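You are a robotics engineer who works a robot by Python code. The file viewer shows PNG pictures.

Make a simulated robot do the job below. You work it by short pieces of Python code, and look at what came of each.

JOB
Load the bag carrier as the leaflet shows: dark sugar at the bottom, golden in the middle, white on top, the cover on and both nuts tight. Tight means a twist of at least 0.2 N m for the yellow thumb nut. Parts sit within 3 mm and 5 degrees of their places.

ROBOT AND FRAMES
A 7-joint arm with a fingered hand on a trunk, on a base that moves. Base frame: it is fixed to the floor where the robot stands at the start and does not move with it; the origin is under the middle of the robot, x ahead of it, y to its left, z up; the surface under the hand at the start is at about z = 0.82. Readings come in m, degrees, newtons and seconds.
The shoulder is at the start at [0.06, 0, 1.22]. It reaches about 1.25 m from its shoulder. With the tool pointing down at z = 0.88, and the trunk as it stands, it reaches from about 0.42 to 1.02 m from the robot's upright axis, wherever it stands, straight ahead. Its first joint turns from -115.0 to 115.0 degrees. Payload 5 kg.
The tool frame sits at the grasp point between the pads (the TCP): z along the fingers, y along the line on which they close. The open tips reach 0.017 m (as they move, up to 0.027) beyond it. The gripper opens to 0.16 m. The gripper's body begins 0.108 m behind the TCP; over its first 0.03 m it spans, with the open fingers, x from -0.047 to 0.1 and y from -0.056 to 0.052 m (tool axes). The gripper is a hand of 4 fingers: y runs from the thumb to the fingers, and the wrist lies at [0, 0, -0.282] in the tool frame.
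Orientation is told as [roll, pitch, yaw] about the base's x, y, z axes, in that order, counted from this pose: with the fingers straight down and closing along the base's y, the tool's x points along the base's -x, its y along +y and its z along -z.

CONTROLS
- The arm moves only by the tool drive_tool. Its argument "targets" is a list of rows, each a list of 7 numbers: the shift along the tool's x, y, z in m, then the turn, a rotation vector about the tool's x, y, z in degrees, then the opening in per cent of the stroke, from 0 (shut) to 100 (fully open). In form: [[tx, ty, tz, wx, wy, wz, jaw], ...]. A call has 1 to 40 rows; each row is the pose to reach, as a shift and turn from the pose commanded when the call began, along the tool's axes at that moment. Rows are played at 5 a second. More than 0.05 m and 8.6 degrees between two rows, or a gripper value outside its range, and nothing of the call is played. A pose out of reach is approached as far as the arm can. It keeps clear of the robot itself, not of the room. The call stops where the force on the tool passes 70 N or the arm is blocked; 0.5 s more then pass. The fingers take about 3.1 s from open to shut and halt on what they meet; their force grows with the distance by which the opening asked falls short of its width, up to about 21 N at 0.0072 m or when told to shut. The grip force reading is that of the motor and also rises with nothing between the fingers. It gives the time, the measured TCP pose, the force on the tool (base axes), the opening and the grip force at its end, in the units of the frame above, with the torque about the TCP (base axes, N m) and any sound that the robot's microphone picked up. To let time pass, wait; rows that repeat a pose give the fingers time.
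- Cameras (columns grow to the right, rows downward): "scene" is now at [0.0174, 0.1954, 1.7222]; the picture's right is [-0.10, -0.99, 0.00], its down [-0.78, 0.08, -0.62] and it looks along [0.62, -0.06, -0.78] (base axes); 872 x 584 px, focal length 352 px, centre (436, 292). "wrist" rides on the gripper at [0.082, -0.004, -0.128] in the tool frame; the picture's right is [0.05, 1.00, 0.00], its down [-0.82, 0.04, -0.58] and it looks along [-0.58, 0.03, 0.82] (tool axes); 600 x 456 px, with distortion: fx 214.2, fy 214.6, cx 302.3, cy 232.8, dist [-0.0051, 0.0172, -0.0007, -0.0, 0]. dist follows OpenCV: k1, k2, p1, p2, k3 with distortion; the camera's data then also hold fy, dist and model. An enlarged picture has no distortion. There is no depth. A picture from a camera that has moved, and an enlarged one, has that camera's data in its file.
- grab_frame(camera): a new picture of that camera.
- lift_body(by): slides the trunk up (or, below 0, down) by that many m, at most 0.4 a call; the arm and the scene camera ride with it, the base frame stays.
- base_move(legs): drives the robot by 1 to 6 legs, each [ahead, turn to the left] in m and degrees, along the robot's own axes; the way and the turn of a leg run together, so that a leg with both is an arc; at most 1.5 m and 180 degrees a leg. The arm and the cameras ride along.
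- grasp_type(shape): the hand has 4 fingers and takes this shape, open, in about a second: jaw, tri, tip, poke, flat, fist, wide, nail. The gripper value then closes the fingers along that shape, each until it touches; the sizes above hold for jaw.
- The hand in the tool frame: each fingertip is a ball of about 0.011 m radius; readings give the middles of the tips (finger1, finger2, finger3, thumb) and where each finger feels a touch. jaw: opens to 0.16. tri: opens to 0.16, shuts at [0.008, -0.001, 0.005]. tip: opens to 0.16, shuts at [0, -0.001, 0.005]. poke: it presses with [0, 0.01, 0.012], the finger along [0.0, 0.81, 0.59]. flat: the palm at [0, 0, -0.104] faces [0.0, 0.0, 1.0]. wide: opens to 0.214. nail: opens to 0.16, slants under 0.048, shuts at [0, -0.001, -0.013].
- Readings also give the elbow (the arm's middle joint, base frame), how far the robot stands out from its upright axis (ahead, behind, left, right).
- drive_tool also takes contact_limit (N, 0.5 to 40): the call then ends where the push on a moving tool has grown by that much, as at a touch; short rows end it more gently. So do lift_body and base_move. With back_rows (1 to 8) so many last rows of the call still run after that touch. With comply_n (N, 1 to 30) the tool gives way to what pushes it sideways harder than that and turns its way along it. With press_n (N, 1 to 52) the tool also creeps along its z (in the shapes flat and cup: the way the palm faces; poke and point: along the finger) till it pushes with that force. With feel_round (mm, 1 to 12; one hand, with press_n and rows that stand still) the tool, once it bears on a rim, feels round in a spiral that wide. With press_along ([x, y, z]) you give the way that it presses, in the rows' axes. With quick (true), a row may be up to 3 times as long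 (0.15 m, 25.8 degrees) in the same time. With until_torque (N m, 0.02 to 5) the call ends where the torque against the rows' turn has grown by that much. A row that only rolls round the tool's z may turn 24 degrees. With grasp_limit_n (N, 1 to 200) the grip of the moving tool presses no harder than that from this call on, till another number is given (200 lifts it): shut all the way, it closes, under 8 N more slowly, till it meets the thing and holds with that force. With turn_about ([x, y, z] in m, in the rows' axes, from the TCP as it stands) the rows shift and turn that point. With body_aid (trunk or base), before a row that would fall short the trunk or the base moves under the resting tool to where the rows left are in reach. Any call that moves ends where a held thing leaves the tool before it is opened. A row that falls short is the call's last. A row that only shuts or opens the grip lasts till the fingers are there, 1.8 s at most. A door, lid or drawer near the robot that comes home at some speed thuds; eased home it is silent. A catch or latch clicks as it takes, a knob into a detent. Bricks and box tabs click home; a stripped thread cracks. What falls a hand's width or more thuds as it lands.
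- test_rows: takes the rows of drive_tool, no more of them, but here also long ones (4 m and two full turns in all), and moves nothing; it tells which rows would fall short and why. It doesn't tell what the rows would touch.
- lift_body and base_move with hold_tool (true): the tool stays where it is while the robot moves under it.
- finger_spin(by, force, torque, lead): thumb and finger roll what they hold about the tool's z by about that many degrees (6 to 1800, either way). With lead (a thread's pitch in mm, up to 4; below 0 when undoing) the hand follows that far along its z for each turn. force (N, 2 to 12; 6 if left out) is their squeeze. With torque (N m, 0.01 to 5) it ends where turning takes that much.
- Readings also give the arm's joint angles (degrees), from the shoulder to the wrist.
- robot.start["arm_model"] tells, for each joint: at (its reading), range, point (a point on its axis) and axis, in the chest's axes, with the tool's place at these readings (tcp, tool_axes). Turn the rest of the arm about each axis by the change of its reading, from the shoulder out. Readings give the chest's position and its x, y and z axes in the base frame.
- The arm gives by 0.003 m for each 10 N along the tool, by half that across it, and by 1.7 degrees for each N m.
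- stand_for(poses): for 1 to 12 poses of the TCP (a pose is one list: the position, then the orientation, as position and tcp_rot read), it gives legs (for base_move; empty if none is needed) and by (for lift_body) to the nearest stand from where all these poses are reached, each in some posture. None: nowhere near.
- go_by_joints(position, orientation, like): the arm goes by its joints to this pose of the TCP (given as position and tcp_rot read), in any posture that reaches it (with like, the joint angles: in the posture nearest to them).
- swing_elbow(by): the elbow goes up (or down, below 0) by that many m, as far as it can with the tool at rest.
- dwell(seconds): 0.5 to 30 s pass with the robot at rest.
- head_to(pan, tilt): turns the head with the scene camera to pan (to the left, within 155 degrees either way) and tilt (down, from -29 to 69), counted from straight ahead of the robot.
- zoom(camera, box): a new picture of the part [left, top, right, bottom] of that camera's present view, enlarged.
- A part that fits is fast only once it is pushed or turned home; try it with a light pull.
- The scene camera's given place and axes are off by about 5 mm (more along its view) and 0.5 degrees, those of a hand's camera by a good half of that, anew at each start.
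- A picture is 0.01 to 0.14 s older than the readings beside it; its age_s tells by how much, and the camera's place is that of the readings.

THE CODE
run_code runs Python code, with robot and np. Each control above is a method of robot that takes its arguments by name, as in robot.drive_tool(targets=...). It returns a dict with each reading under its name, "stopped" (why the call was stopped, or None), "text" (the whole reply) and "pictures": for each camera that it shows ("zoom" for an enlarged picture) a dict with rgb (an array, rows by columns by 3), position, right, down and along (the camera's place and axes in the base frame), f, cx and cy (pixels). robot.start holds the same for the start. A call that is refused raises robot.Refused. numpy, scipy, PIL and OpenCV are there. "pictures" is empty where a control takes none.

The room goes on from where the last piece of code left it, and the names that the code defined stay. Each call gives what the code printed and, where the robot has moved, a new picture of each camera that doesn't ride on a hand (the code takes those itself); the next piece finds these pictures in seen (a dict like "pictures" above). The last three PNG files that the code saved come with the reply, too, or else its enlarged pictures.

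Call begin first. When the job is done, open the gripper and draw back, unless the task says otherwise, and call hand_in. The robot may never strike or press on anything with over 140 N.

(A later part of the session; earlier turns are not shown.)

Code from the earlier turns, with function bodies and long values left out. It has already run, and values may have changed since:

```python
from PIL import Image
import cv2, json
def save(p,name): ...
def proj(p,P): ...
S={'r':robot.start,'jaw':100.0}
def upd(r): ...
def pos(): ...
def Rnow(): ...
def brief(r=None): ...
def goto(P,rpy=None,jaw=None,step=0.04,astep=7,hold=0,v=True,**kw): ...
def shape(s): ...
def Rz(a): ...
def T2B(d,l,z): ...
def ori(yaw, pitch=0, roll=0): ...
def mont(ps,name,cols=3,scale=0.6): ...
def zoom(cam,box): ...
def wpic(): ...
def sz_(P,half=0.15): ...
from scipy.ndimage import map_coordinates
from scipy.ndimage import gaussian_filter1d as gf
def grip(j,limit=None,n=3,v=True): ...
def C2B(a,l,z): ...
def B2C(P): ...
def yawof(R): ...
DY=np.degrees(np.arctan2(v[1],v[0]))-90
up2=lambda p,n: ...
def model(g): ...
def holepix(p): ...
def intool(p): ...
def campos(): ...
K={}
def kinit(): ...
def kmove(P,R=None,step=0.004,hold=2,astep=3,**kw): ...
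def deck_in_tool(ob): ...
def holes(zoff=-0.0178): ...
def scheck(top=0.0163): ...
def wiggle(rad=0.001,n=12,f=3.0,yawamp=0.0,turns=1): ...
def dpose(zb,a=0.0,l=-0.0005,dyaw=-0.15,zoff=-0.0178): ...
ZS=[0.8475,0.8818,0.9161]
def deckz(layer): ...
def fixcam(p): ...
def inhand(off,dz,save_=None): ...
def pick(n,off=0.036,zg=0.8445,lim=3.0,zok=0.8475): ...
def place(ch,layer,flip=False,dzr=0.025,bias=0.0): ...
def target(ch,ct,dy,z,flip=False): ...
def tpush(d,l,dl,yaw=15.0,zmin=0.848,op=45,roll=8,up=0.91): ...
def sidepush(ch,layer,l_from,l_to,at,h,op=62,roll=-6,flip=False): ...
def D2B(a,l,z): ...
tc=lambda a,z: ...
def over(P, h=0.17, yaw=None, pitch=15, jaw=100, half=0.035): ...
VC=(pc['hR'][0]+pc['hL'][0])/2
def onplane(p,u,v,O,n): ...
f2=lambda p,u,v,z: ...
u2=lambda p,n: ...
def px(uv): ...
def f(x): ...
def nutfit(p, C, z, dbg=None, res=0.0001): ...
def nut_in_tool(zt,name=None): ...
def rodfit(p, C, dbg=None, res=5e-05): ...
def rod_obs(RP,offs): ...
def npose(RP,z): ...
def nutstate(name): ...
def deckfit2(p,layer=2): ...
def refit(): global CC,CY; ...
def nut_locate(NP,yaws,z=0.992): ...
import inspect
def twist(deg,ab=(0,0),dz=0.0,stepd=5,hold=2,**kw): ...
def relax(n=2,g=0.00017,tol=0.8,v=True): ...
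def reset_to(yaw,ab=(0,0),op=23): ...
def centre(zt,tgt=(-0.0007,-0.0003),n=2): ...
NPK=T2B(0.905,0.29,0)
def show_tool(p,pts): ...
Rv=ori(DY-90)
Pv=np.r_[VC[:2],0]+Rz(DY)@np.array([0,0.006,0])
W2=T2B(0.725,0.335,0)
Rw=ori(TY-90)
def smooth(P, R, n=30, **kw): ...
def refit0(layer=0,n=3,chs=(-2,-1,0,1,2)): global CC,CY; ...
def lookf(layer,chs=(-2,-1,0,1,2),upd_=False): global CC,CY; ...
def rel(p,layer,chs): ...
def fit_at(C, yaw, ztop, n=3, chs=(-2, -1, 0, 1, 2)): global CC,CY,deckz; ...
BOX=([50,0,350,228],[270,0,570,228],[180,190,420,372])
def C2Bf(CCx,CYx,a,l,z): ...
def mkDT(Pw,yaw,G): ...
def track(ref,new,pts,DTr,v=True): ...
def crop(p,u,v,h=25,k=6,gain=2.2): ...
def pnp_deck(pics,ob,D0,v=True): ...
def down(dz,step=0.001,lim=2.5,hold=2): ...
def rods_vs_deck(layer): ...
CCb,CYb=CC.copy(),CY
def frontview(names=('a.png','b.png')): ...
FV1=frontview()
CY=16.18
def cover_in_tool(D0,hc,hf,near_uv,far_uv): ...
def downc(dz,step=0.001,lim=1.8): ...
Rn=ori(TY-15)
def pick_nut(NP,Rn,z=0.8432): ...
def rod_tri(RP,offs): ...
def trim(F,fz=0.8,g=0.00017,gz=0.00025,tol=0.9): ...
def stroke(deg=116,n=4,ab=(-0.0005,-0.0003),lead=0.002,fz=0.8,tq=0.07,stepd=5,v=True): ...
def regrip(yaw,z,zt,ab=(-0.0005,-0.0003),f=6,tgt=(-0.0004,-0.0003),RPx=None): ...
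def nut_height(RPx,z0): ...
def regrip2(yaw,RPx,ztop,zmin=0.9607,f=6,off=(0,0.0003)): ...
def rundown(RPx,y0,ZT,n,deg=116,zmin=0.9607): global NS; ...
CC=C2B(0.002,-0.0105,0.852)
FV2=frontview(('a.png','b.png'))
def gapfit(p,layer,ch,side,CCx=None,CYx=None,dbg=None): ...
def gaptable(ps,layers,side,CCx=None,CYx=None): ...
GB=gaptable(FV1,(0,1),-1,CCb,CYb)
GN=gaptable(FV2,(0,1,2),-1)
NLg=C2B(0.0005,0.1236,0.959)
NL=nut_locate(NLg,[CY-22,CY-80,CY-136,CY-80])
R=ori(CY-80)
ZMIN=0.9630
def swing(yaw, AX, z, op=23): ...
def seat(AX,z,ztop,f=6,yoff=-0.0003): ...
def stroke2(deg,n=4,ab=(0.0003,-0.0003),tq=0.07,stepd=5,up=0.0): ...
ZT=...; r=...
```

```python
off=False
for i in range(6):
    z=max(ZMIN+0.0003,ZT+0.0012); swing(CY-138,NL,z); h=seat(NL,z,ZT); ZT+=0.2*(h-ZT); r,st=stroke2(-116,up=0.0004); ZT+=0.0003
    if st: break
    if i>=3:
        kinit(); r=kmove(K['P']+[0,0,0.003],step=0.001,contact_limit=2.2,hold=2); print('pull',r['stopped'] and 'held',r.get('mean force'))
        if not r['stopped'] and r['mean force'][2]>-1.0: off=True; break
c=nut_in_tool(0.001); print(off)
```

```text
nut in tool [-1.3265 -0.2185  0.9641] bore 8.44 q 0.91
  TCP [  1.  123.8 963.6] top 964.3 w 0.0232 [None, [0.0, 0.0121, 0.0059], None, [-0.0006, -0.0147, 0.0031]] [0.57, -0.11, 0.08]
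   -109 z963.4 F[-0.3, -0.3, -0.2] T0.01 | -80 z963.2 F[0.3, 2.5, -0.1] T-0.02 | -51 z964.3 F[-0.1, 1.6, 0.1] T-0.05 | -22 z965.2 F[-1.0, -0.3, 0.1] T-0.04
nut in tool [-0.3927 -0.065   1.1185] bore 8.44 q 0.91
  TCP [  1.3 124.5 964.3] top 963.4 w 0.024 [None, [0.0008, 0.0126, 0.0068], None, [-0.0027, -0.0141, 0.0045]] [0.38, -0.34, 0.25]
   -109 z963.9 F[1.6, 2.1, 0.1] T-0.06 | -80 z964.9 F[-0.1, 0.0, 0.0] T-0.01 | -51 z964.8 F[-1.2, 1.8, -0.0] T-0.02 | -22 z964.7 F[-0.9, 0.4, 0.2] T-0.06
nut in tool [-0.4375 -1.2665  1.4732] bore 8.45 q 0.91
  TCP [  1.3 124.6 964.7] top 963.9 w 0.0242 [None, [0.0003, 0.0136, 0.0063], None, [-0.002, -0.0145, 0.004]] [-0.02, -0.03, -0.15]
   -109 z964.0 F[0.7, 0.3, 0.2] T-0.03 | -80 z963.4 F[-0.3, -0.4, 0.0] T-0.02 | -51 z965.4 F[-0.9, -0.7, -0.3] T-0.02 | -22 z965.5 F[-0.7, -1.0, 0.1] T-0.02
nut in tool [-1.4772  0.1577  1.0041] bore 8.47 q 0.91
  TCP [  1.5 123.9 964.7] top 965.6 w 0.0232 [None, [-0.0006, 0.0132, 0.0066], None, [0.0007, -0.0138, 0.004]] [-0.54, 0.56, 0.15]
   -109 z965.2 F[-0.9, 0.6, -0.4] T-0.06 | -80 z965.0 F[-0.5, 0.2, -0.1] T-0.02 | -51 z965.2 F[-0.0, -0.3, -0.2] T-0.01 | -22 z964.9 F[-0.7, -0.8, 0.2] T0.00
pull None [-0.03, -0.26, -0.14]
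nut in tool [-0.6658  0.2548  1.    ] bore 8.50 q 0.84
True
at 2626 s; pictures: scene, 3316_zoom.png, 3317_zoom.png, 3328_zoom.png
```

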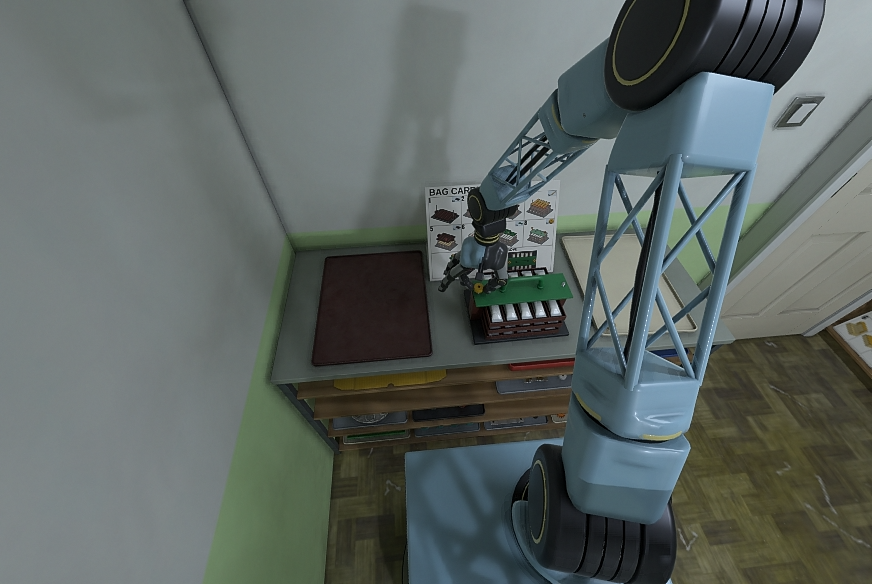

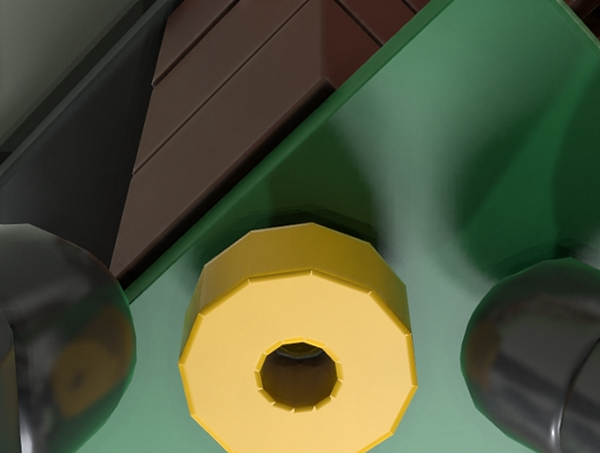

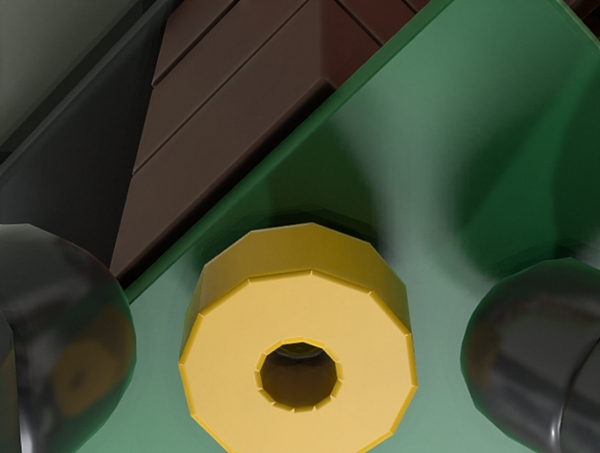

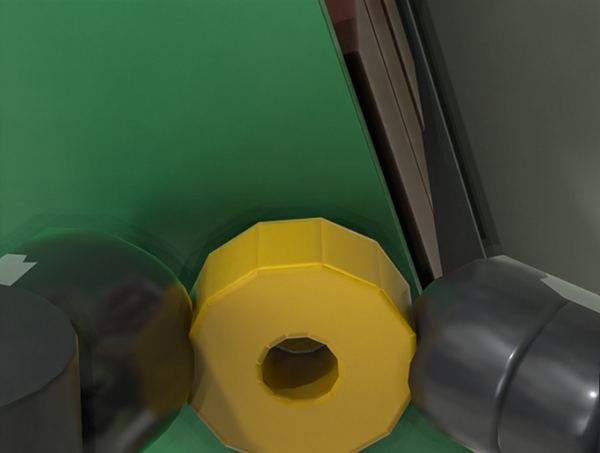

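```python
r=kmove(K['P']+[0,0,0.007],step=0.001,contact_limit=2.5,hold=1); assert not r['stopped']
r=kmove(K['P']+[0,0,0.02],step=0.004,contact_limit=2.5,hold=1); c=nut_in_tool(0.001); assert abs(c[0])<0.003
goto([*pos()[:2],1.03],step=0.02,v=False)
goto(T2B(0.75,0.29,1.03),Rn,step=0.03,v=False)
goto([*NPK[:2],0.93],Rn,step=0.03,v=False)
r=goto([*NPK[:2],0.852],Rn,step=0.015,contact_limit=3,v=False)
r=goto([*NPK[:2],0.8415],Rn,step=0.002,contact_limit=1.5)
goto(pos()+[0,0,0.0007],v=False); grip(23,n=3,v=False); c=nut_in_tool(0.003)
goto(pos()+[0,0,0.02],step=0.005,v=False); goto([*pos()[:2],1.08],step=0.03,v=False)
goto(T2B(0.68,0.15,1.10),ori(CY),step=0.035,v=False); shape('jaw')
p,E=refit0(2)
FV3=frontview(); G3=gaptable(FV3,(0,1,2),-1)
for k in G3: print(k,'d along %.1f d lat %.1f'%(G3[k][0]-GN[k][0],G3[k][1]-GN[k][1]),end='; ')
mont([FV3[0],FV3[1]],'a.png',cols=2,scale=0.7); Image.fromarray(np.zeros((4,4,3),np.uint8)).save('b.png')
```

```text
nut in tool [-0.6415  0.2489  1.    ] bore 8.50 q 0.83
t 2639.6 pos [0.8029, 0.5065, 0.8421] rot [0.2, -0.2, -0.8] F [0.1, -0.1, 1.4] T [-0.04, 0.03, 0.02] w 0.0224 ff 6.0 stop stopped in row 5: the force on the tool changed by as much as was asked; the commanded pose now lies on the row's line, as far along as the tool got
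    {'touch': [None, [-0.0009, 0.0131, 0.006], None, [0.0013, -0.0144, 0.0071]], "joints allow a turn about the tool's z of": [260.0, -150.0], 'stopped in row 5': "the force on the tool changed by as much as was asked; the commanded pose now lies on the row's line, as far along as the tool got"}
nut in tool [-0.3273  0.265   3.    ] bore 8.46 q 0.85
deck: along -0.2 across 0.6 yaw -0.08 inner 179.2 x 209.2
deck: along 0.0 across -0.0 yaw 0.00 inner 179.2 x 209.2
deck: along 0.0 across -0.0 yaw 0.00 inner 179.2 x 209.2
  channel -2 vs deck: along 0.0 across 0.6 yaw -0.54  (0.6)
  channel -1 vs deck: along 0.2 across 0.9 yaw -1.46  (0.9)
  channel  0 vs deck: along -0.3 across 0.2 yaw -0.18  (0.4)
  channel  1 vs deck: along 0.5 across 1.1 yaw 0.20  (1.3)
  channel  2 vs deck: along -0.8 across -1.0 yaw -1.35  (1.3)
[0.7073 0.0787 0.852 ] 16.133072954283225 moved 0.02480686552654688 -4.870070671480409
layer 0 -2: gap 5.4 lat 0.1 (w 29.9) | -1: gap 3.3 lat 1.2 (w 30.0) | 0: gap 3.8 lat 0.7 (w 29.9) | 1: gap 2.9 lat -0.3 (w 29.9) | 2: gap 3.4 lat 1.2 (w 29.9)
layer 1 -2: gap 5.9 lat 1.1 (w 29.9) | -1: gap 5.0 lat -0.0 (w 29.9) | 0: gap 5.9 lat 1.0 (w 29.9) | 1: gap 4.9 lat 1.8 (w 29.9) | 2: gap 5.1 lat 3.9 (w 29.9)
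layer 2 -2: gap 6.1 lat 0.8 (w 29.9) | -1: gap 6.3 lat 2.7 (w 29.9) | 0: gap 5.7 lat 0.5 (w 29.9) | 1: gap 6.6 lat 1.3 (w 29.9) | 2: gap 5.2 lat 1.5 (w 29.9)
(0, -2) d along -0.0 d lat -0.0; (0, -1) d along 0.0 d lat -0.1; (0, 0) d along -0.0 d lat 0.0; (0, 1) d along 0.0 d lat 0.0; (0, 2) d along 0.0 d lat -0.1; (1, -2) d along -0.0 d lat 0.0; (1, -1) d along -0.0 d lat 0.0; (1, 0) d along -0.0 d lat 0.2; (1, 1) d along -0.0 d lat -0.2; (1, 2) d along 0.0 d lat -0.1; (2, -2) d along -0.0 d lat 0.0; (2, -1) d along 0.0 d lat 0.0; (2, 0) d along -0.0 d lat -0.0; (2, 1) d along -0.0 d lat 0.0; (2, 2) d along 0.0 d lat -0.0;
at 2659 s; pictures: scene, c.png, a.png
```

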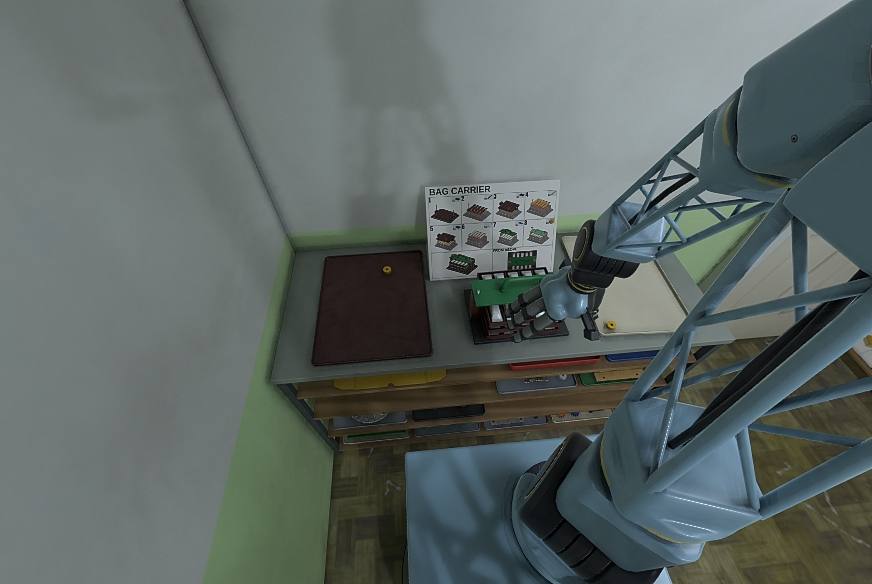

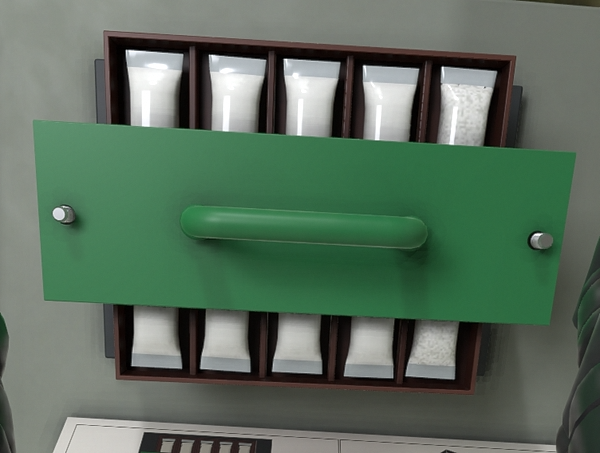

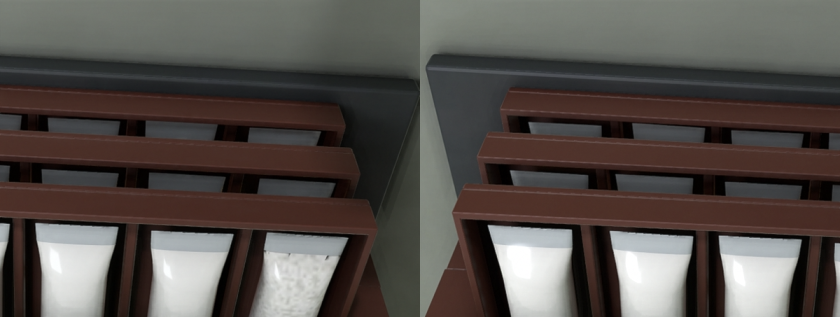

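```python
def cover_pose(p,z=0.9422):
    f=p['rgb'].astype(np.float32); g=cv2.GaussianBlur((f[...,1]-f[...,0])/(f[...,1]+f[...,0]+20),(0,0),0.7); ss=np.arange(-0.005,0.005,0.00005)
    def e(fn,c,ts):
        sg=np.sign(c); P=np.array([[fn(c+sg*s,t) for t in ts] for s in ss]).reshape(-1,3); q=proj(p,P)
        pr=map_coordinates(g,[q[:,1],q[:,0]],order=1).reshape(len(ss),-1).mean(1); return c+sg*ss[np.argmin(np.gradient(gf(pr,4)))]
    A=lambda s,t:C2B(s,t,z); L=lambda s,t:C2B(t,s,z)
    fr=[e(A,-0.0445,np.arange(t-0.006,t+0.006,0.001)) for t in (-0.084,0.084)]; bk=[e(A,0.0445,np.arange(t-0.006,t+0.006,0.001)) for t in (-0.084,0.084)]
    ends=[e(L,c,np.r_[np.arange(-0.04,-0.025,0.002),np.arange(0.025,0.04,0.002)]) for c in (-0.1375,0.1375)]
    a=np.mean(fr+bk); l=np.mean(ends); th=-(fr[1]-fr[0]+bk[1]-bk[0])/0.336
    print('cover: a %.1f l %.1f yaw %.2f size %.1f x %.1f'%(a*1000,l*1000,np.degrees(th),(np.mean(bk)-np.mean(fr))*1000,(ends[1]-ends[0])*1000)); return a,l,np.degrees(th)
ca,cl,cy_=cover_pose(p)
goto(C2B(-0.05,0,1.10),ori(CY-45),jaw=22,v=False); R=ori(CY+cy_-90)
goto(C2B(ca,cl+0.006,1.08),R,jaw=22,step=0.035,hold=3,v=False)
while abs(S['r']['grip_width']-22*0.0016)>0.003: goto(pos(),hold=2,v=False)
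goto(C2B(ca,cl+0.006,1.035),R,step=0.02,hold=1,v=False)
kinit(); kmove(C2B(ca+0.0005,cl+0.006,1.01),R,step=0.01)
r=kmove(C2B(ca+0.0005,cl+0.006,0.9885),step=0.004,contact_limit=2.5); assert not r['stopped']
grip(0,6,n=3,v=False); r=grip(0,15,n=3); relax(2,tol=1.0); kinit()
r=kmove(K['P']+[0,0,0.005],step=0.001,contact_limit=6); brief(r); assert not r['stopped']
r=kmove(K['P']+[0,0,0.012],step=0.002,contact_limit=3); brief(r); assert not r['stopped']
hc=zoom('wrist',[255,0,355,76]); hf=zoom('wrist',[246,250,346,326])
goto([*pos()[:2],1.06],step=0.015,v=False)
goto([*Pv[:2],1.06],Rv,step=0.025,v=False)
goto([*Pv[:2],0.90],Rv,step=0.02,hold=1)
mont([hc,hf,wpic(),sz_(np.r_[VC[:2],0.85],0.22)['rgb'][64:520,136:736]],'a.png',cols=2,scale=1)
```

```text
cover: a 0.7 l 0.2 yaw -0.21 size 89.4 x 274.5
t 2670.2 pos [0.7058, 0.0859, 0.9874] rot [-0.1, 0.0, -74.1] F [-0.1, 0.2, 0.5] T [0.0, 0.0, -0.03] w 0.0108 ff 15.3 stop None
    {'mean force': [-0.25, 0.42, 0.25], 'touch': [[0.0297, 0.0056, 0.0038], [0.0002, 0.0059, 0.0046], [-0.0299, 0.0062, 0.0043], [0.0005, -0.0084, 0.0033]], "joints allow a turn about the tool's z of": [240.0, -220.0]}
    tips [[0.0296, 0.0142, 0.0061], [0.0003, 0.0148, 0.0057], [-0.0301, 0.0141, 0.0066], [-0.0004, -0.0173, 0.0037]]
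  F [-0.45  0.37  0.24]
t 2672.6 pos [0.7082, 0.0856, 0.9919] rot [-0.1, 0.0, -74.1] F [-0.3, 1.2, -2.4] T [0.02, 0.02, -0.01] w 0.0109 ff 15.5 stop None
    {'mean force': [0.02, 0.47, -1.47], 'touch': [[0.0309, 0.0063, 0.003], [-0.0005, 0.0056, 0.0041], [-0.0296, 0.0055, 0.0041], [-0.0001, -0.0085, 0.0031]], "joints allow a turn about the tool's z of": [240.0, -220.0]}
t 2674.6 pos [0.7082, 0.0868, 1.0047] rot [-0.1, 0.0, -74.1] F [-0.5, -0.3, -1.1] T [0.02, 0.02, 0.01] w 0.0109 ff 15.0 stop None
    {'mean force': [0.14, 0.21, -1.67], 'touch': [[0.03, 0.0058, 0.0033], [-0.0005, 0.0059, 0.0047], [-0.0297, 0.0064, 0.0035], [-0.0002, -0.0077, 0.0025]], "joints allow a turn about the tool's z of": [240.0, -220.0]}
t 2681.9 pos [0.8168, -0.2848, 0.9009] rot [0.3, -0.1, -77.3] F [0.0, -0.7, -1.3] T [0.01, 0.01, 0.0] w 0.011 ff 15.5 stop None
    {'touch': [[0.031, 0.0056, 0.0046], [0.0002, 0.0058, 0.0039], [-0.03, 0.0055, 0.0039], [-0.0011, -0.0069, 0.003]], "joints allow a turn about the tool's z of": [250.0, -170.0]}
at 2682 s; pictures: scene, a.png
```

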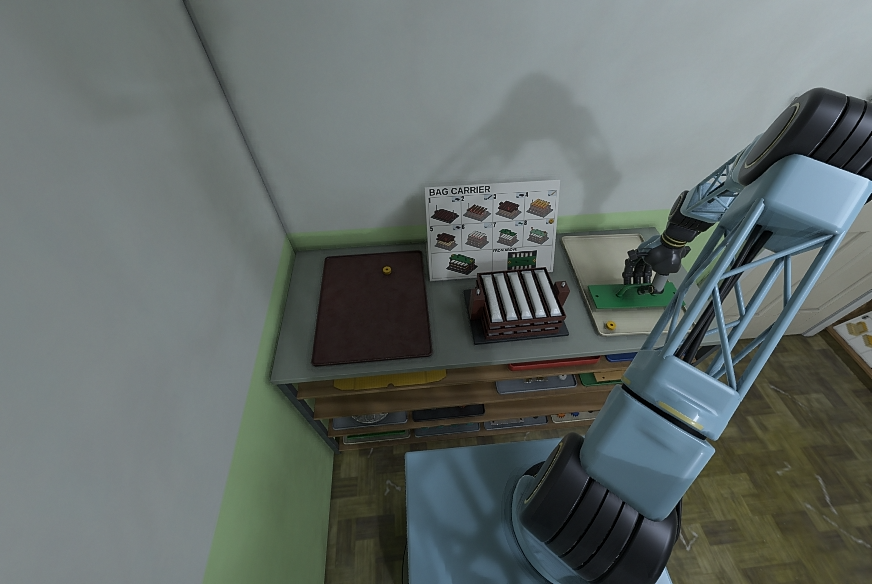

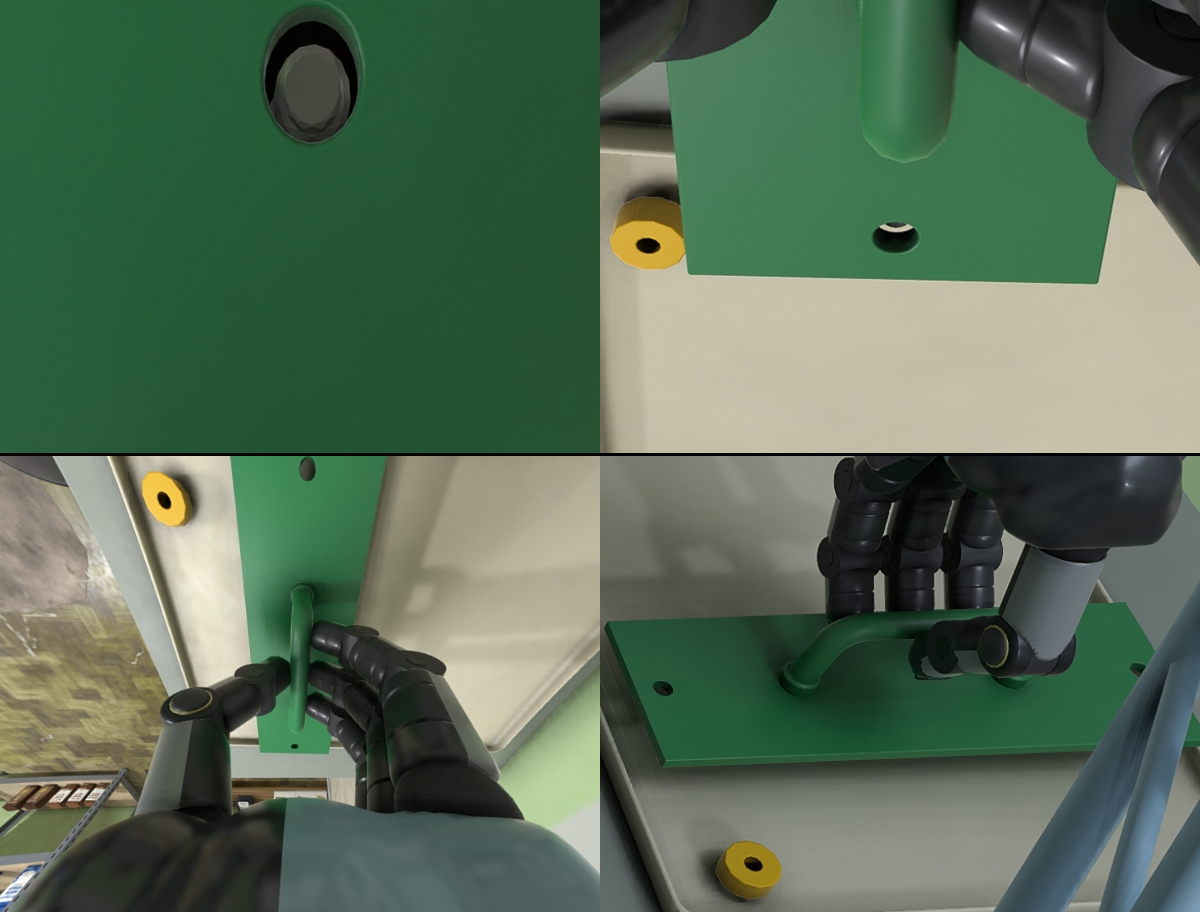

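```python
Pv2=Pv+Rz(DY)@np.array([0,0.0015,0]); kinit(); r=kmove([*Pv2[:2],0.881],Rv,step=0.005,contact_limit=3); assert not r['stopped']
r=kmove([*Pv2[:2],0.872],step=0.001,contact_limit=2.5); brief(r); kinit(); CVrest=(K['P'].copy(),K['R'].copy()); assert K['P'][2]<0.878
grip(22,n=3,v=False)
goto(pos()+[0,0,0.03],step=0.008,v=False); goto([*pos()[:2],1.08],step=0.03,v=False)
def lift_deck(layer,a,l,dyaw):
    goto(C2B(0,0,1.07),ori(CY-90),v=False)
    if S['r']['shape']!='wide': shape('wide')
    R=ori(CY+dyaw-90); zt=deckz(layer)
    goto(C2B(a+0.001,l,zt+0.07),R,jaw=96,step=0.025,hold=3,v=False)
    kinit(); r=kmove(C2B(a+0.001,l,zt+0.025),R,step=0.008,contact_limit=3); assert not r['stopped']
    r=kmove(C2B(a+0.001,l,zt-0.004),step=0.004,contact_limit=2.5); assert not r['stopped']
    r=kmove(C2B(a+0.001,l,zt-0.0115),step=0.004,contact_limit=2.5); assert not r['stopped']
    grip(90,8,n=2,v=False); r=grip(84,8,n=3,v=False); relax(2,tol=1.0); r=grip(70,20,n=3); relax(2,tol=0.8); kinit()
    Pg=K['P'].copy(); pics=[zoom('wrist',b) for b in BOX]; print(B2C(Pg)*1000)
    r=kmove(Pg+[0,0,0.005],step=0.001,contact_limit=10); brief(r); assert not r['stopped']
    for z in np.linspace(Pg[2]+0.005,0.970,int((0.97-Pg[2])/0.015)+2)[1:]:
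        r=kmove([*Pg[:2],z],step=0.002,contact_limit=3.5); print((B2C(K['P'])*1000).round(1),r.get('mean force'),np.array(r.get('touch'))[:,2],r['stopped'])
        assert not r['stopped']
    return pics
picsW=lift_deck(2,0,0,0)
save(sz_(C2B(0,0,0.93),0.19),'a.png')
```

```text
t 2685.8 pos [0.8159, -0.2848, 0.8752] rot [-0.4, 0.1, -77.4] F [0.7, 0.4, -1.1] T [0.01, -0.01, -0.03] w 0.0111 ff 14.6 stop stopped in row 9: the force on the tool changed by as much as was asked; the commanded pose now lies on the row's line, as far along as the tool got
    {'touch': [[0.0315, 0.006, 0.0034], [0.0001, 0.0058, 0.0036], [-0.0302, 0.0055, 0.0032], [0.0, -0.0081, 0.003]], "joints allow a turn about the tool's z of": [250.0, -170.0], 'stopped in row 9': "the force on the tool changed by as much as was asked; the commanded pose now lies on the row's line, as far along as the tool got"}
  F [-0.15 -0.22  0.57]
t 2704.8 pos [0.7076, 0.0797, 0.9106] rot [0.2, 0.1, -74.1] F [0.8, 0.2, 1.9] T [0.01, -0.09, 0.0] w 0.1887 ff 20.3 stop None
    {'mean force': [-0.18, 0.25, 1.52], 'touch': [[0.0298, 0.092, -0.0088], [0.0, 0.0914, -0.0084], [-0.0303, 0.0916, -0.0086], [0.0002, -0.0931, -0.0089]], "joints allow a turn about the tool's z of": [240.0, -220.0]}
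    tips [[0.0297, 0.1022, -0.0008], [-0.0008, 0.1023, -0.0003], [-0.0297, 0.1022, -0.0023], [0.0003, -0.1056, -0.0038]]
  F [0.43 0.52 2.22]
[  1.0946   0.926  910.2564]
t 2706.9 pos [0.708, 0.0782, 0.9126] rot [0.1, 0.1, -74.0] F [-0.1, 3.0, -3.9] T [-0.07, 0.0, -0.03] w 0.1882 ff 19.6 stop None
    {'mean force': [-0.94, 3.07, -5.24], 'touch': [[0.0304, 0.0919, -0.0082], [0.0005, 0.0911, -0.0075], [-0.03, 0.092, -0.0082], [0.0002, -0.0933, -0.0094]], "joints allow a turn about the tool's z of": [240.0, -220.0]}
[  1.5   0.4 929. ] [-0.34, 0.26, -4.54] [-0.0085 -0.0084 -0.0074 -0.0091] None
[  1.1   0.5 941.3] None [-0.0083 -0.0077 -0.0078 -0.0092] stopped in row 8: the force on the tool changed by as much as was asked; the commanded pose now lies on the row's line, as far along as the tool got
Traceback (most recent call last):
  File "code179", line 20, in <module>
    picsW=lift_deck(2,0,0,0)
  File "code179", line 18, in lift_deck
    assert not r['stopped']
           ^^^^^^^^^^^^^^^^
AssertionError
at 2711 s; pictures: scene, 3418_zoom.png, 3419_zoom.png, 3420_zoom.png
```

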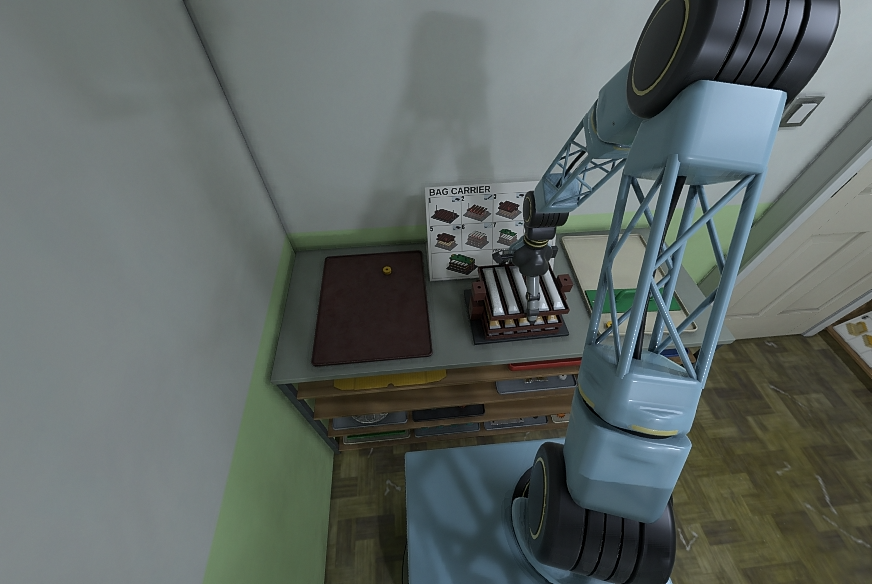

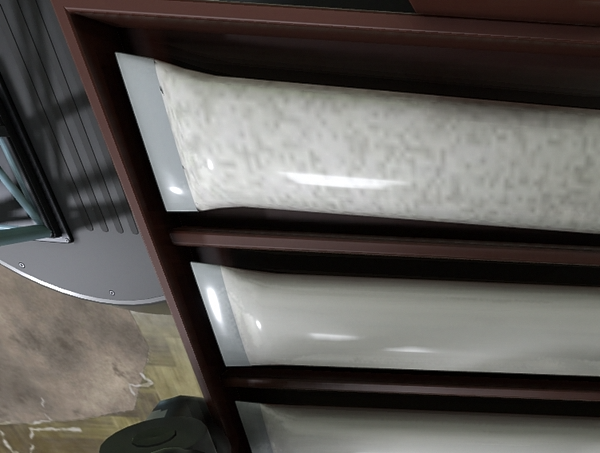

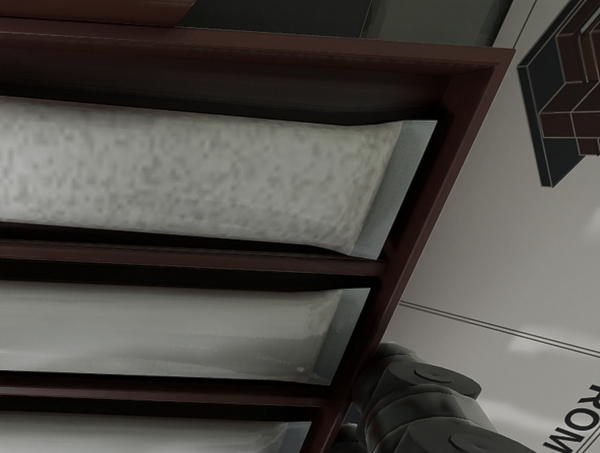

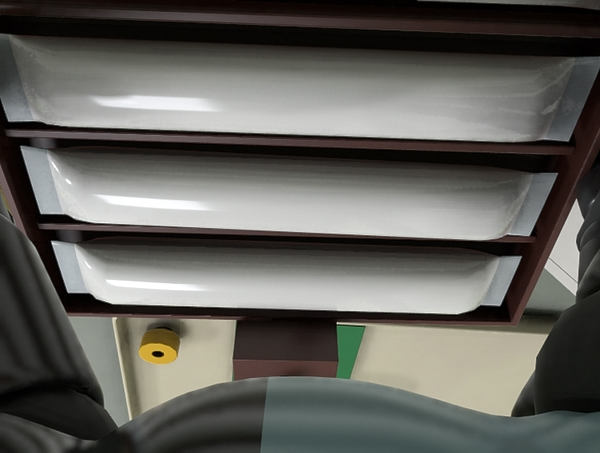

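```python
brief(); F=relax(2,tol=0.6,g=0.0003)
kinit(); kmove(K['P']+Rz(CY)@np.array([0,0.0005,0]),hold=1); Pg=K['P'].copy()
for z in (0.950,0.960,0.970):
    r=kmove([*Pg[:2],z],step=0.0015,contact_limit=3.5); print((B2C(K['P'])*1000).round(1),r.get('mean force'),r['wrist_force'],np.array(r.get('touch'))[:,2],r['stopped'])
    assert not r['stopped']
goto(pos()+[0,0,0.02],step=0.005,v=False)
smooth([*W2[:2],0.99],Rw,n=32); smooth([*W2[:2],0.855],Rw,n=16)
kinit(); r=kmove([*W2[:2],0.842],Rw,step=0.002,contact_limit=3); assert not r['stopped']
r=kmove([*W2[:2],0.831],step=0.0007,contact_limit=4)
r=upd(robot.dwell(seconds=0.6)); print(r['mean force'],K['P'])
for i in range(3):
    if r['mean force'][2]>-1.5: break
    r=kmove(K['P']+[0,0,-0.0006],step=0.0003); print(r['mean force'],K['P'])
assert K['P'][2]<0.837
W2pose=(K['P'].copy(),K['R'].copy())
grip(86,n=2,v=False); r=grip(96,n=3,v=False)
goto(pos()+[0,0,0.03],step=0.006,v=False); goto([*pos()[:2],1.06],step=0.03,v=False)
goto(T2B(0.72,0.1,1.09),ori(CY-45,10),v=False); shape('jaw')
p,E=refit0(1); o,dbg=rods_vs_deck(1)
```

```text
t 2711.3 pos [0.7083, 0.0792, 0.9414] rot [-0.4, 0.2, -73.9] F [0.8, 1.1, -4.6] T [-0.08, -0.08, -0.16] w 0.1891 ff 20.0 stop stopped in row 8: the force on the tool changed by as much as was asked; the commanded pose now lies on the row's line, as far along as the tool got
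    {'touch': [[0.0297, 0.0915, -0.0083], [-0.0004, 0.0915, -0.0077], [-0.0297, 0.0925, -0.0078], [0.0003, -0.0939, -0.0092]], "joints allow a turn about the tool's z of": [240.0, -220.0], 'stopped in row 8': "the force on the tool changed by as much as was asked; the commanded pose now lies on the row's line, as far along as the tool got"}
  F [ 1.42  0.55 -4.21]
  F [ 0.47 -0.11 -3.81]
[  1.3   0.6 950.2] [0.88, 0.27, -4.47] [0.3, -0.2, -3.2] [-0.0068 -0.0068 -0.0075 -0.0093] None
[  1.4   0.6 960.1] [-0.12, 0.27, -3.94] [0.6, 0.4, -4.0] [-0.0065 -0.0072 -0.008  -0.0077] None
[  1.4   0.8 970.2] [-0.25, -0.2, -4.17] [0.5, -0.8, -4.2] [-0.0077 -0.0078 -0.0071 -0.0077] None
t 2727.9 pos [0.6186, 0.5062, 0.9905] rot [0.1, 0.1, -75.7] F [-0.5, 1.1, -4.4] T [0.01, -0.04, 0.01] w 0.1884 ff 20.0 stop None
    {'touch': [[0.0296, 0.0929, -0.0065], [0.0001, 0.0922, -0.0069], [-0.0298, 0.0923, -0.0078], [0.0001, -0.0943, -0.0075]], "joints allow a turn about the tool's z of": [190.0, -250.0]}
t 2731.3 pos [0.6179, 0.5042, 0.8549] rot [0.2, 0.1, -75.7] F [-0.2, 0.8, -3.7] T [0.01, 0.01, -0.01] w 0.1881 ff 19.5 stop None
    {'touch': [[0.0303, 0.0917, -0.0061], [-0.0001, 0.0918, -0.0071], [-0.0298, 0.0921, -0.0067], [-0.0002, -0.094, -0.0079]], "joints allow a turn about the tool's z of": [190.0, -250.0]}
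[0.0, -0.22, -3.32] [0.6192 0.5045 0.8349]
[-0.75, -0.52, -0.59] [0.6189 0.5046 0.8341]
deck: along 0.7 across -0.6 yaw -0.16 inner 179.4 x 209.5
deck: along -0.0 across -0.0 yaw 0.00 inner 179.4 x 209.5
deck: along -0.0 across 0.0 yaw -0.00 inner 179.4 x 209.5
  channel -2 vs deck: along 0.3 across 0.2 yaw -0.77  (0.4)
  channel -1 vs deck: along -0.6 across -0.2 yaw -0.21  (0.7)
  channel  0 vs deck: along 0.3 across 0.1 yaw -0.28  (0.3)
  channel  1 vs deck: along -0.7 across -0.3 yaw -0.58  (0.8)
  channel  2 vs deck: along -0.5 across 0.8 yaw -0.87  (1.0)
[0.7081 0.0782 0.852 ] 15.972433704114735 moved 0.024897198033632013 -5.030709921648899
deck: along 0.0 across 0.0 yaw -0.00 inner 179.5 x 209.5
rod tips in deck frame [[0.8, 125.4], [0.4, -123.7]] deck vs rods: a -0.6 l -0.8 yaw 0.10
at 2752 s; pictures: scene, c.png
```

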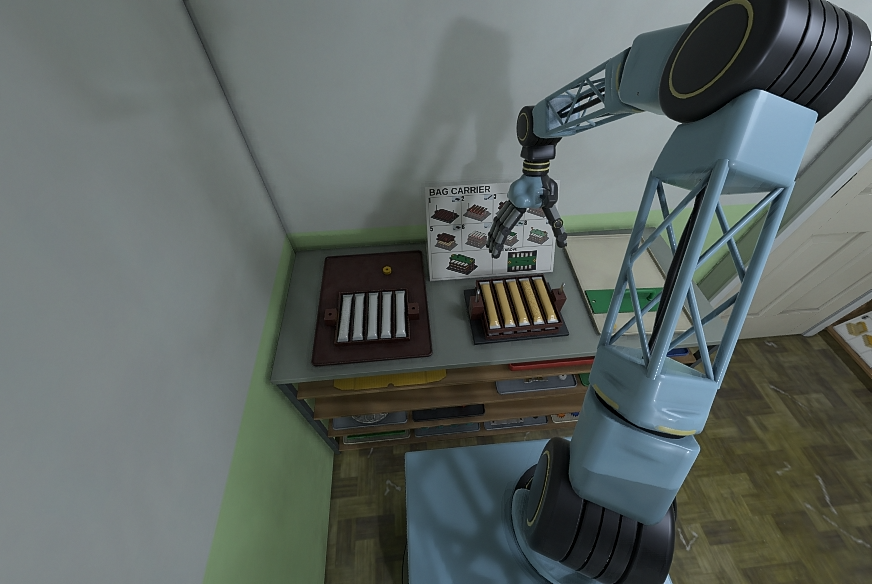

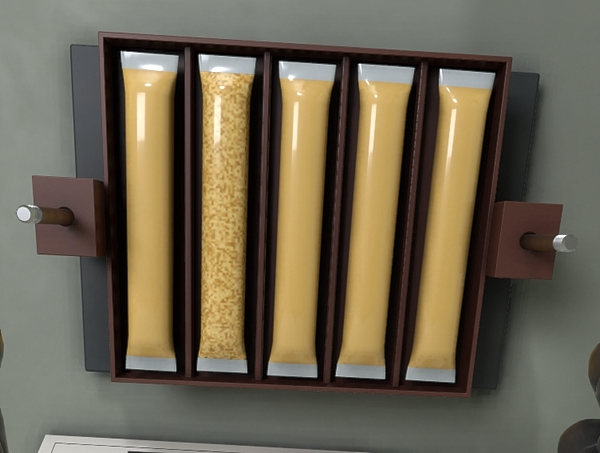

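```python
goto(C2B(0,0,1.08),ori(CY-45,5),v=False)
src=inspect.getsource(lift_deck).replace("    r=kmove(Pg+[0,0,0.005],step=0.001,contact_limit=10); brief(r); assert not r['stopped']\n","    r=kmove(Pg+[0,0,0.005],step=0.001,contact_limit=10); brief(r); assert not r['stopped']\n    Pg=Pg+Rz(CY)@np.array([*cen,0]); kmove([*Pg[:2],K['P'][2]],Rz(cyaw)@K['R'],hold=1)\n").replace("def lift_deck(layer,a,l,dyaw):","def lift_deck(layer,a,l,dyaw,cen=(0,0),cyaw=0):")
exec(src)
picsG=lift_deck(1,0,0,0,cen=(0.0004,0.0006),cyaw=-0.05)
goto(pos()+[0,0,0.018],step=0.006,v=False)
smooth([*W2pose[0][:2],0.985],Rw,n=30)
smooth([*W2pose[0][:2],0.885],Rw,n=14)
kinit(); r=kmove([*W2pose[0][:2],0.876],Rw,step=0.002,contact_limit=3); brief(r)
mont([sz_(T2B(0.725,0.335+s*0.123,0.86),0.07) for s in (1,-1)],'a.png',cols=2,scale=0.8)
```

```text
F [-1.12 -0.4   1.65]
  F [-0.56 -0.52  3.21]
t 2769.6 pos [0.7087, 0.0781, 0.876] rot [-0.2, 0.0, -74.2] F [-0.4, 0.2, 3.6] T [-0.06, 0.17, 0.01] w 0.1892 ff 20.0 stop None
    {'mean force': [-0.65, -0.45, 3.39], 'touch': [[0.0308, 0.0918, -0.0104], [-0.0003, 0.0923, -0.011], [-0.03, 0.0929, -0.0107], [-0.0003, -0.0939, -0.0103]], "joints allow a turn about the tool's z of": [240.0, -220.0]}
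    tips [[0.0298, 0.1026, -0.0011], [0.0003, 0.1022, -0.0014], [-0.0297, 0.1024, -0.0009], [0.0011, -0.106, -0.0047]]
  F [-0.92 -0.29  2.99]
  F [-0.25 -0.27  3.86]
[  1.4841   0.2411 875.3633]
t 2773.1 pos [0.7086, 0.0799, 0.8785] rot [0.2, 0.0, -74.3] F [0.0, 2.2, -4.9] T [-0.01, -0.03, -0.01] w 0.1878 ff 19.5 stop None
    {'mean force': [-0.57, 1.67, -4.89], 'touch': [[0.03, 0.0921, -0.0112], [0.0, 0.0916, -0.0109], [-0.0298, 0.0919, -0.0115], [-0.0008, -0.0943, -0.0092]], "joints allow a turn about the tool's z of": [240.0, -220.0]}
[  1.8   0.8 893.3] [-0.27, -0.04, -4.3] [-0.0096 -0.0099 -0.0102 -0.0093] None
[  2.    0.7 906.2] [-0.91, -0.2, -4.4] [-0.0105 -0.011  -0.0096 -0.0083] None
[  1.7   1.2 918.8] [0.27, 0.11, -4.32] [-0.0105 -0.0104 -0.0099 -0.008 ] None
[  1.5   0.8 931.6] [0.01, -0.57, -4.6] [-0.0092 -0.0099 -0.0109 -0.0078] None
[  2.1   1.  944.3] [-0.68, 0.26, -4.0] [-0.0091 -0.0082 -0.0093 -0.0068] None
[  2.4   0.5 957.3] [-1.51, -0.8, -4.56] [-0.0088 -0.0093 -0.0089 -0.0067] None
[  1.1   0.9 969.8] [0.38, -0.17, -4.57] [-0.0079 -0.0083 -0.0093 -0.0058] None
t 2795.4 pos [0.6186, 0.5032, 0.9838] rot [0.0, -0.2, -75.2] F [0.1, -0.3, -4.8] T [0.01, -0.03, -0.03] w 0.1878 ff 20.3 stop None
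    {'touch': [[0.0305, 0.0906, -0.0078], [0.0004, 0.0908, -0.0088], [-0.0298, 0.0903, -0.0086], [-0.0003, -0.0945, -0.0064]], "joints allow a turn about the tool's z of": [190.0, -250.0]}
t 2798.5 pos [0.6191, 0.5041, 0.8852] rot [0.0, -0.2, -75.9] F [-0.5, 0.0, -4.0] T [0.01, -0.05, -0.01] w 0.1877 ff 20.6 stop None
    {'touch': [[0.0299, 0.0912, -0.0087], [0.0002, 0.0908, -0.0088], [-0.0296, 0.0922, -0.0078], [0.0001, -0.095, -0.0064]], "joints allow a turn about the tool's z of": [190.0, -250.0]}
t 2800.1 pos [0.6174, 0.5037, 0.8761] rot [0.0, 0.2, -75.3] F [-0.2, -0.5, -4.8] T [0.02, 0.01, 0.0] w 0.1877 ff 19.9 stop None
    {'mean force': [0.29, 0.06, -4.59], 'touch': [[0.0299, 0.0911, -0.0095], [0.0005, 0.0905, -0.0088], [-0.0306, 0.0919, -0.0082], [-0.0008, -0.0952, -0.0064]], "joints allow a turn about the tool's z of": [190.0, -250.0]}
at 2800 s; pictures: scene, a.png
```

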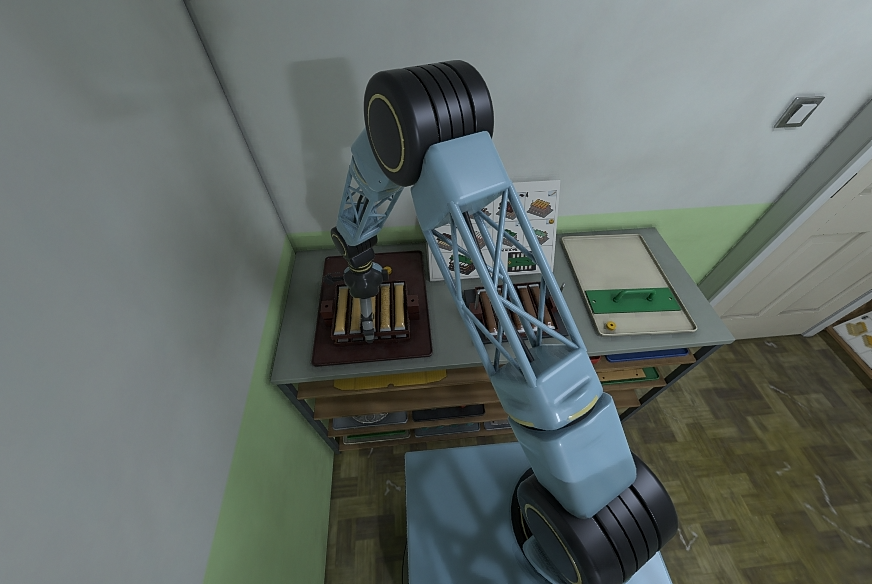

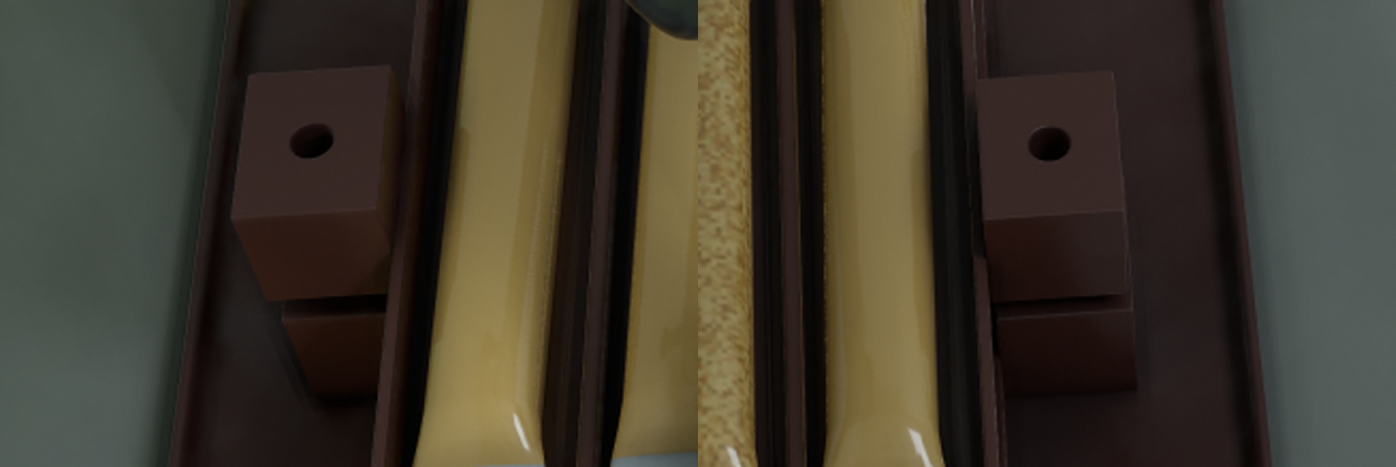

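```python
r=kmove([*W2pose[0][:2],0.864],step=0.0007,contact_limit=4.5)
r=upd(robot.dwell(seconds=0.6)); print(r['mean force'],K['P'])
for i in range(3):
    if r['mean force'][2]>-1.5: break
    r=kmove(K['P']+[0,0,-0.0006],step=0.0003); print(r['mean force'],K['P'])
assert K['P'][2]<0.8705
W1pose=(K['P'].copy(),K['R'].copy())
grip(86,n=2,v=False); r=grip(96,n=3,v=False)
goto(pos()+[0,0,0.03],step=0.006,v=False); goto([*pos()[:2],1.06],step=0.03,v=False)
goto(T2B(0.72,0.1,1.09),ori(CY-45,10),v=False); shape('jaw')
p,E=refit0(0)
```

```text
[0.06, 0.11, -3.8] [0.6196 0.5052 0.8686]
[-0.34, 0.79, -0.65] [0.6194 0.5051 0.8681]
deck: along 0.7 across 0.8 yaw -0.04 inner 179.2 x 209.2
deck: along -0.0 across -0.0 yaw -0.00 inner 179.2 x 209.2
deck: along -0.0 across -0.0 yaw -0.00 inner 179.2 x 209.2
  channel -2 vs deck: along -0.3 across 1.1 yaw 0.29  (1.2)
  channel -1 vs deck: along -2.2 across 0.1 yaw -1.00  (2.2)
  channel  0 vs deck: along -1.6 across 0.9 yaw 0.25  (1.9)
  channel  1 vs deck: along -3.0 across -0.2 yaw 0.37  (3.0)
  channel  2 vs deck: along -2.2 across 0.9 yaw -0.01  (2.3)
[0.7086 0.0792 0.852 ] 15.92834169639073 moved 0.02383557329765339 -5.074801929372905
at 2818 s; pictures: scene, c.png
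```

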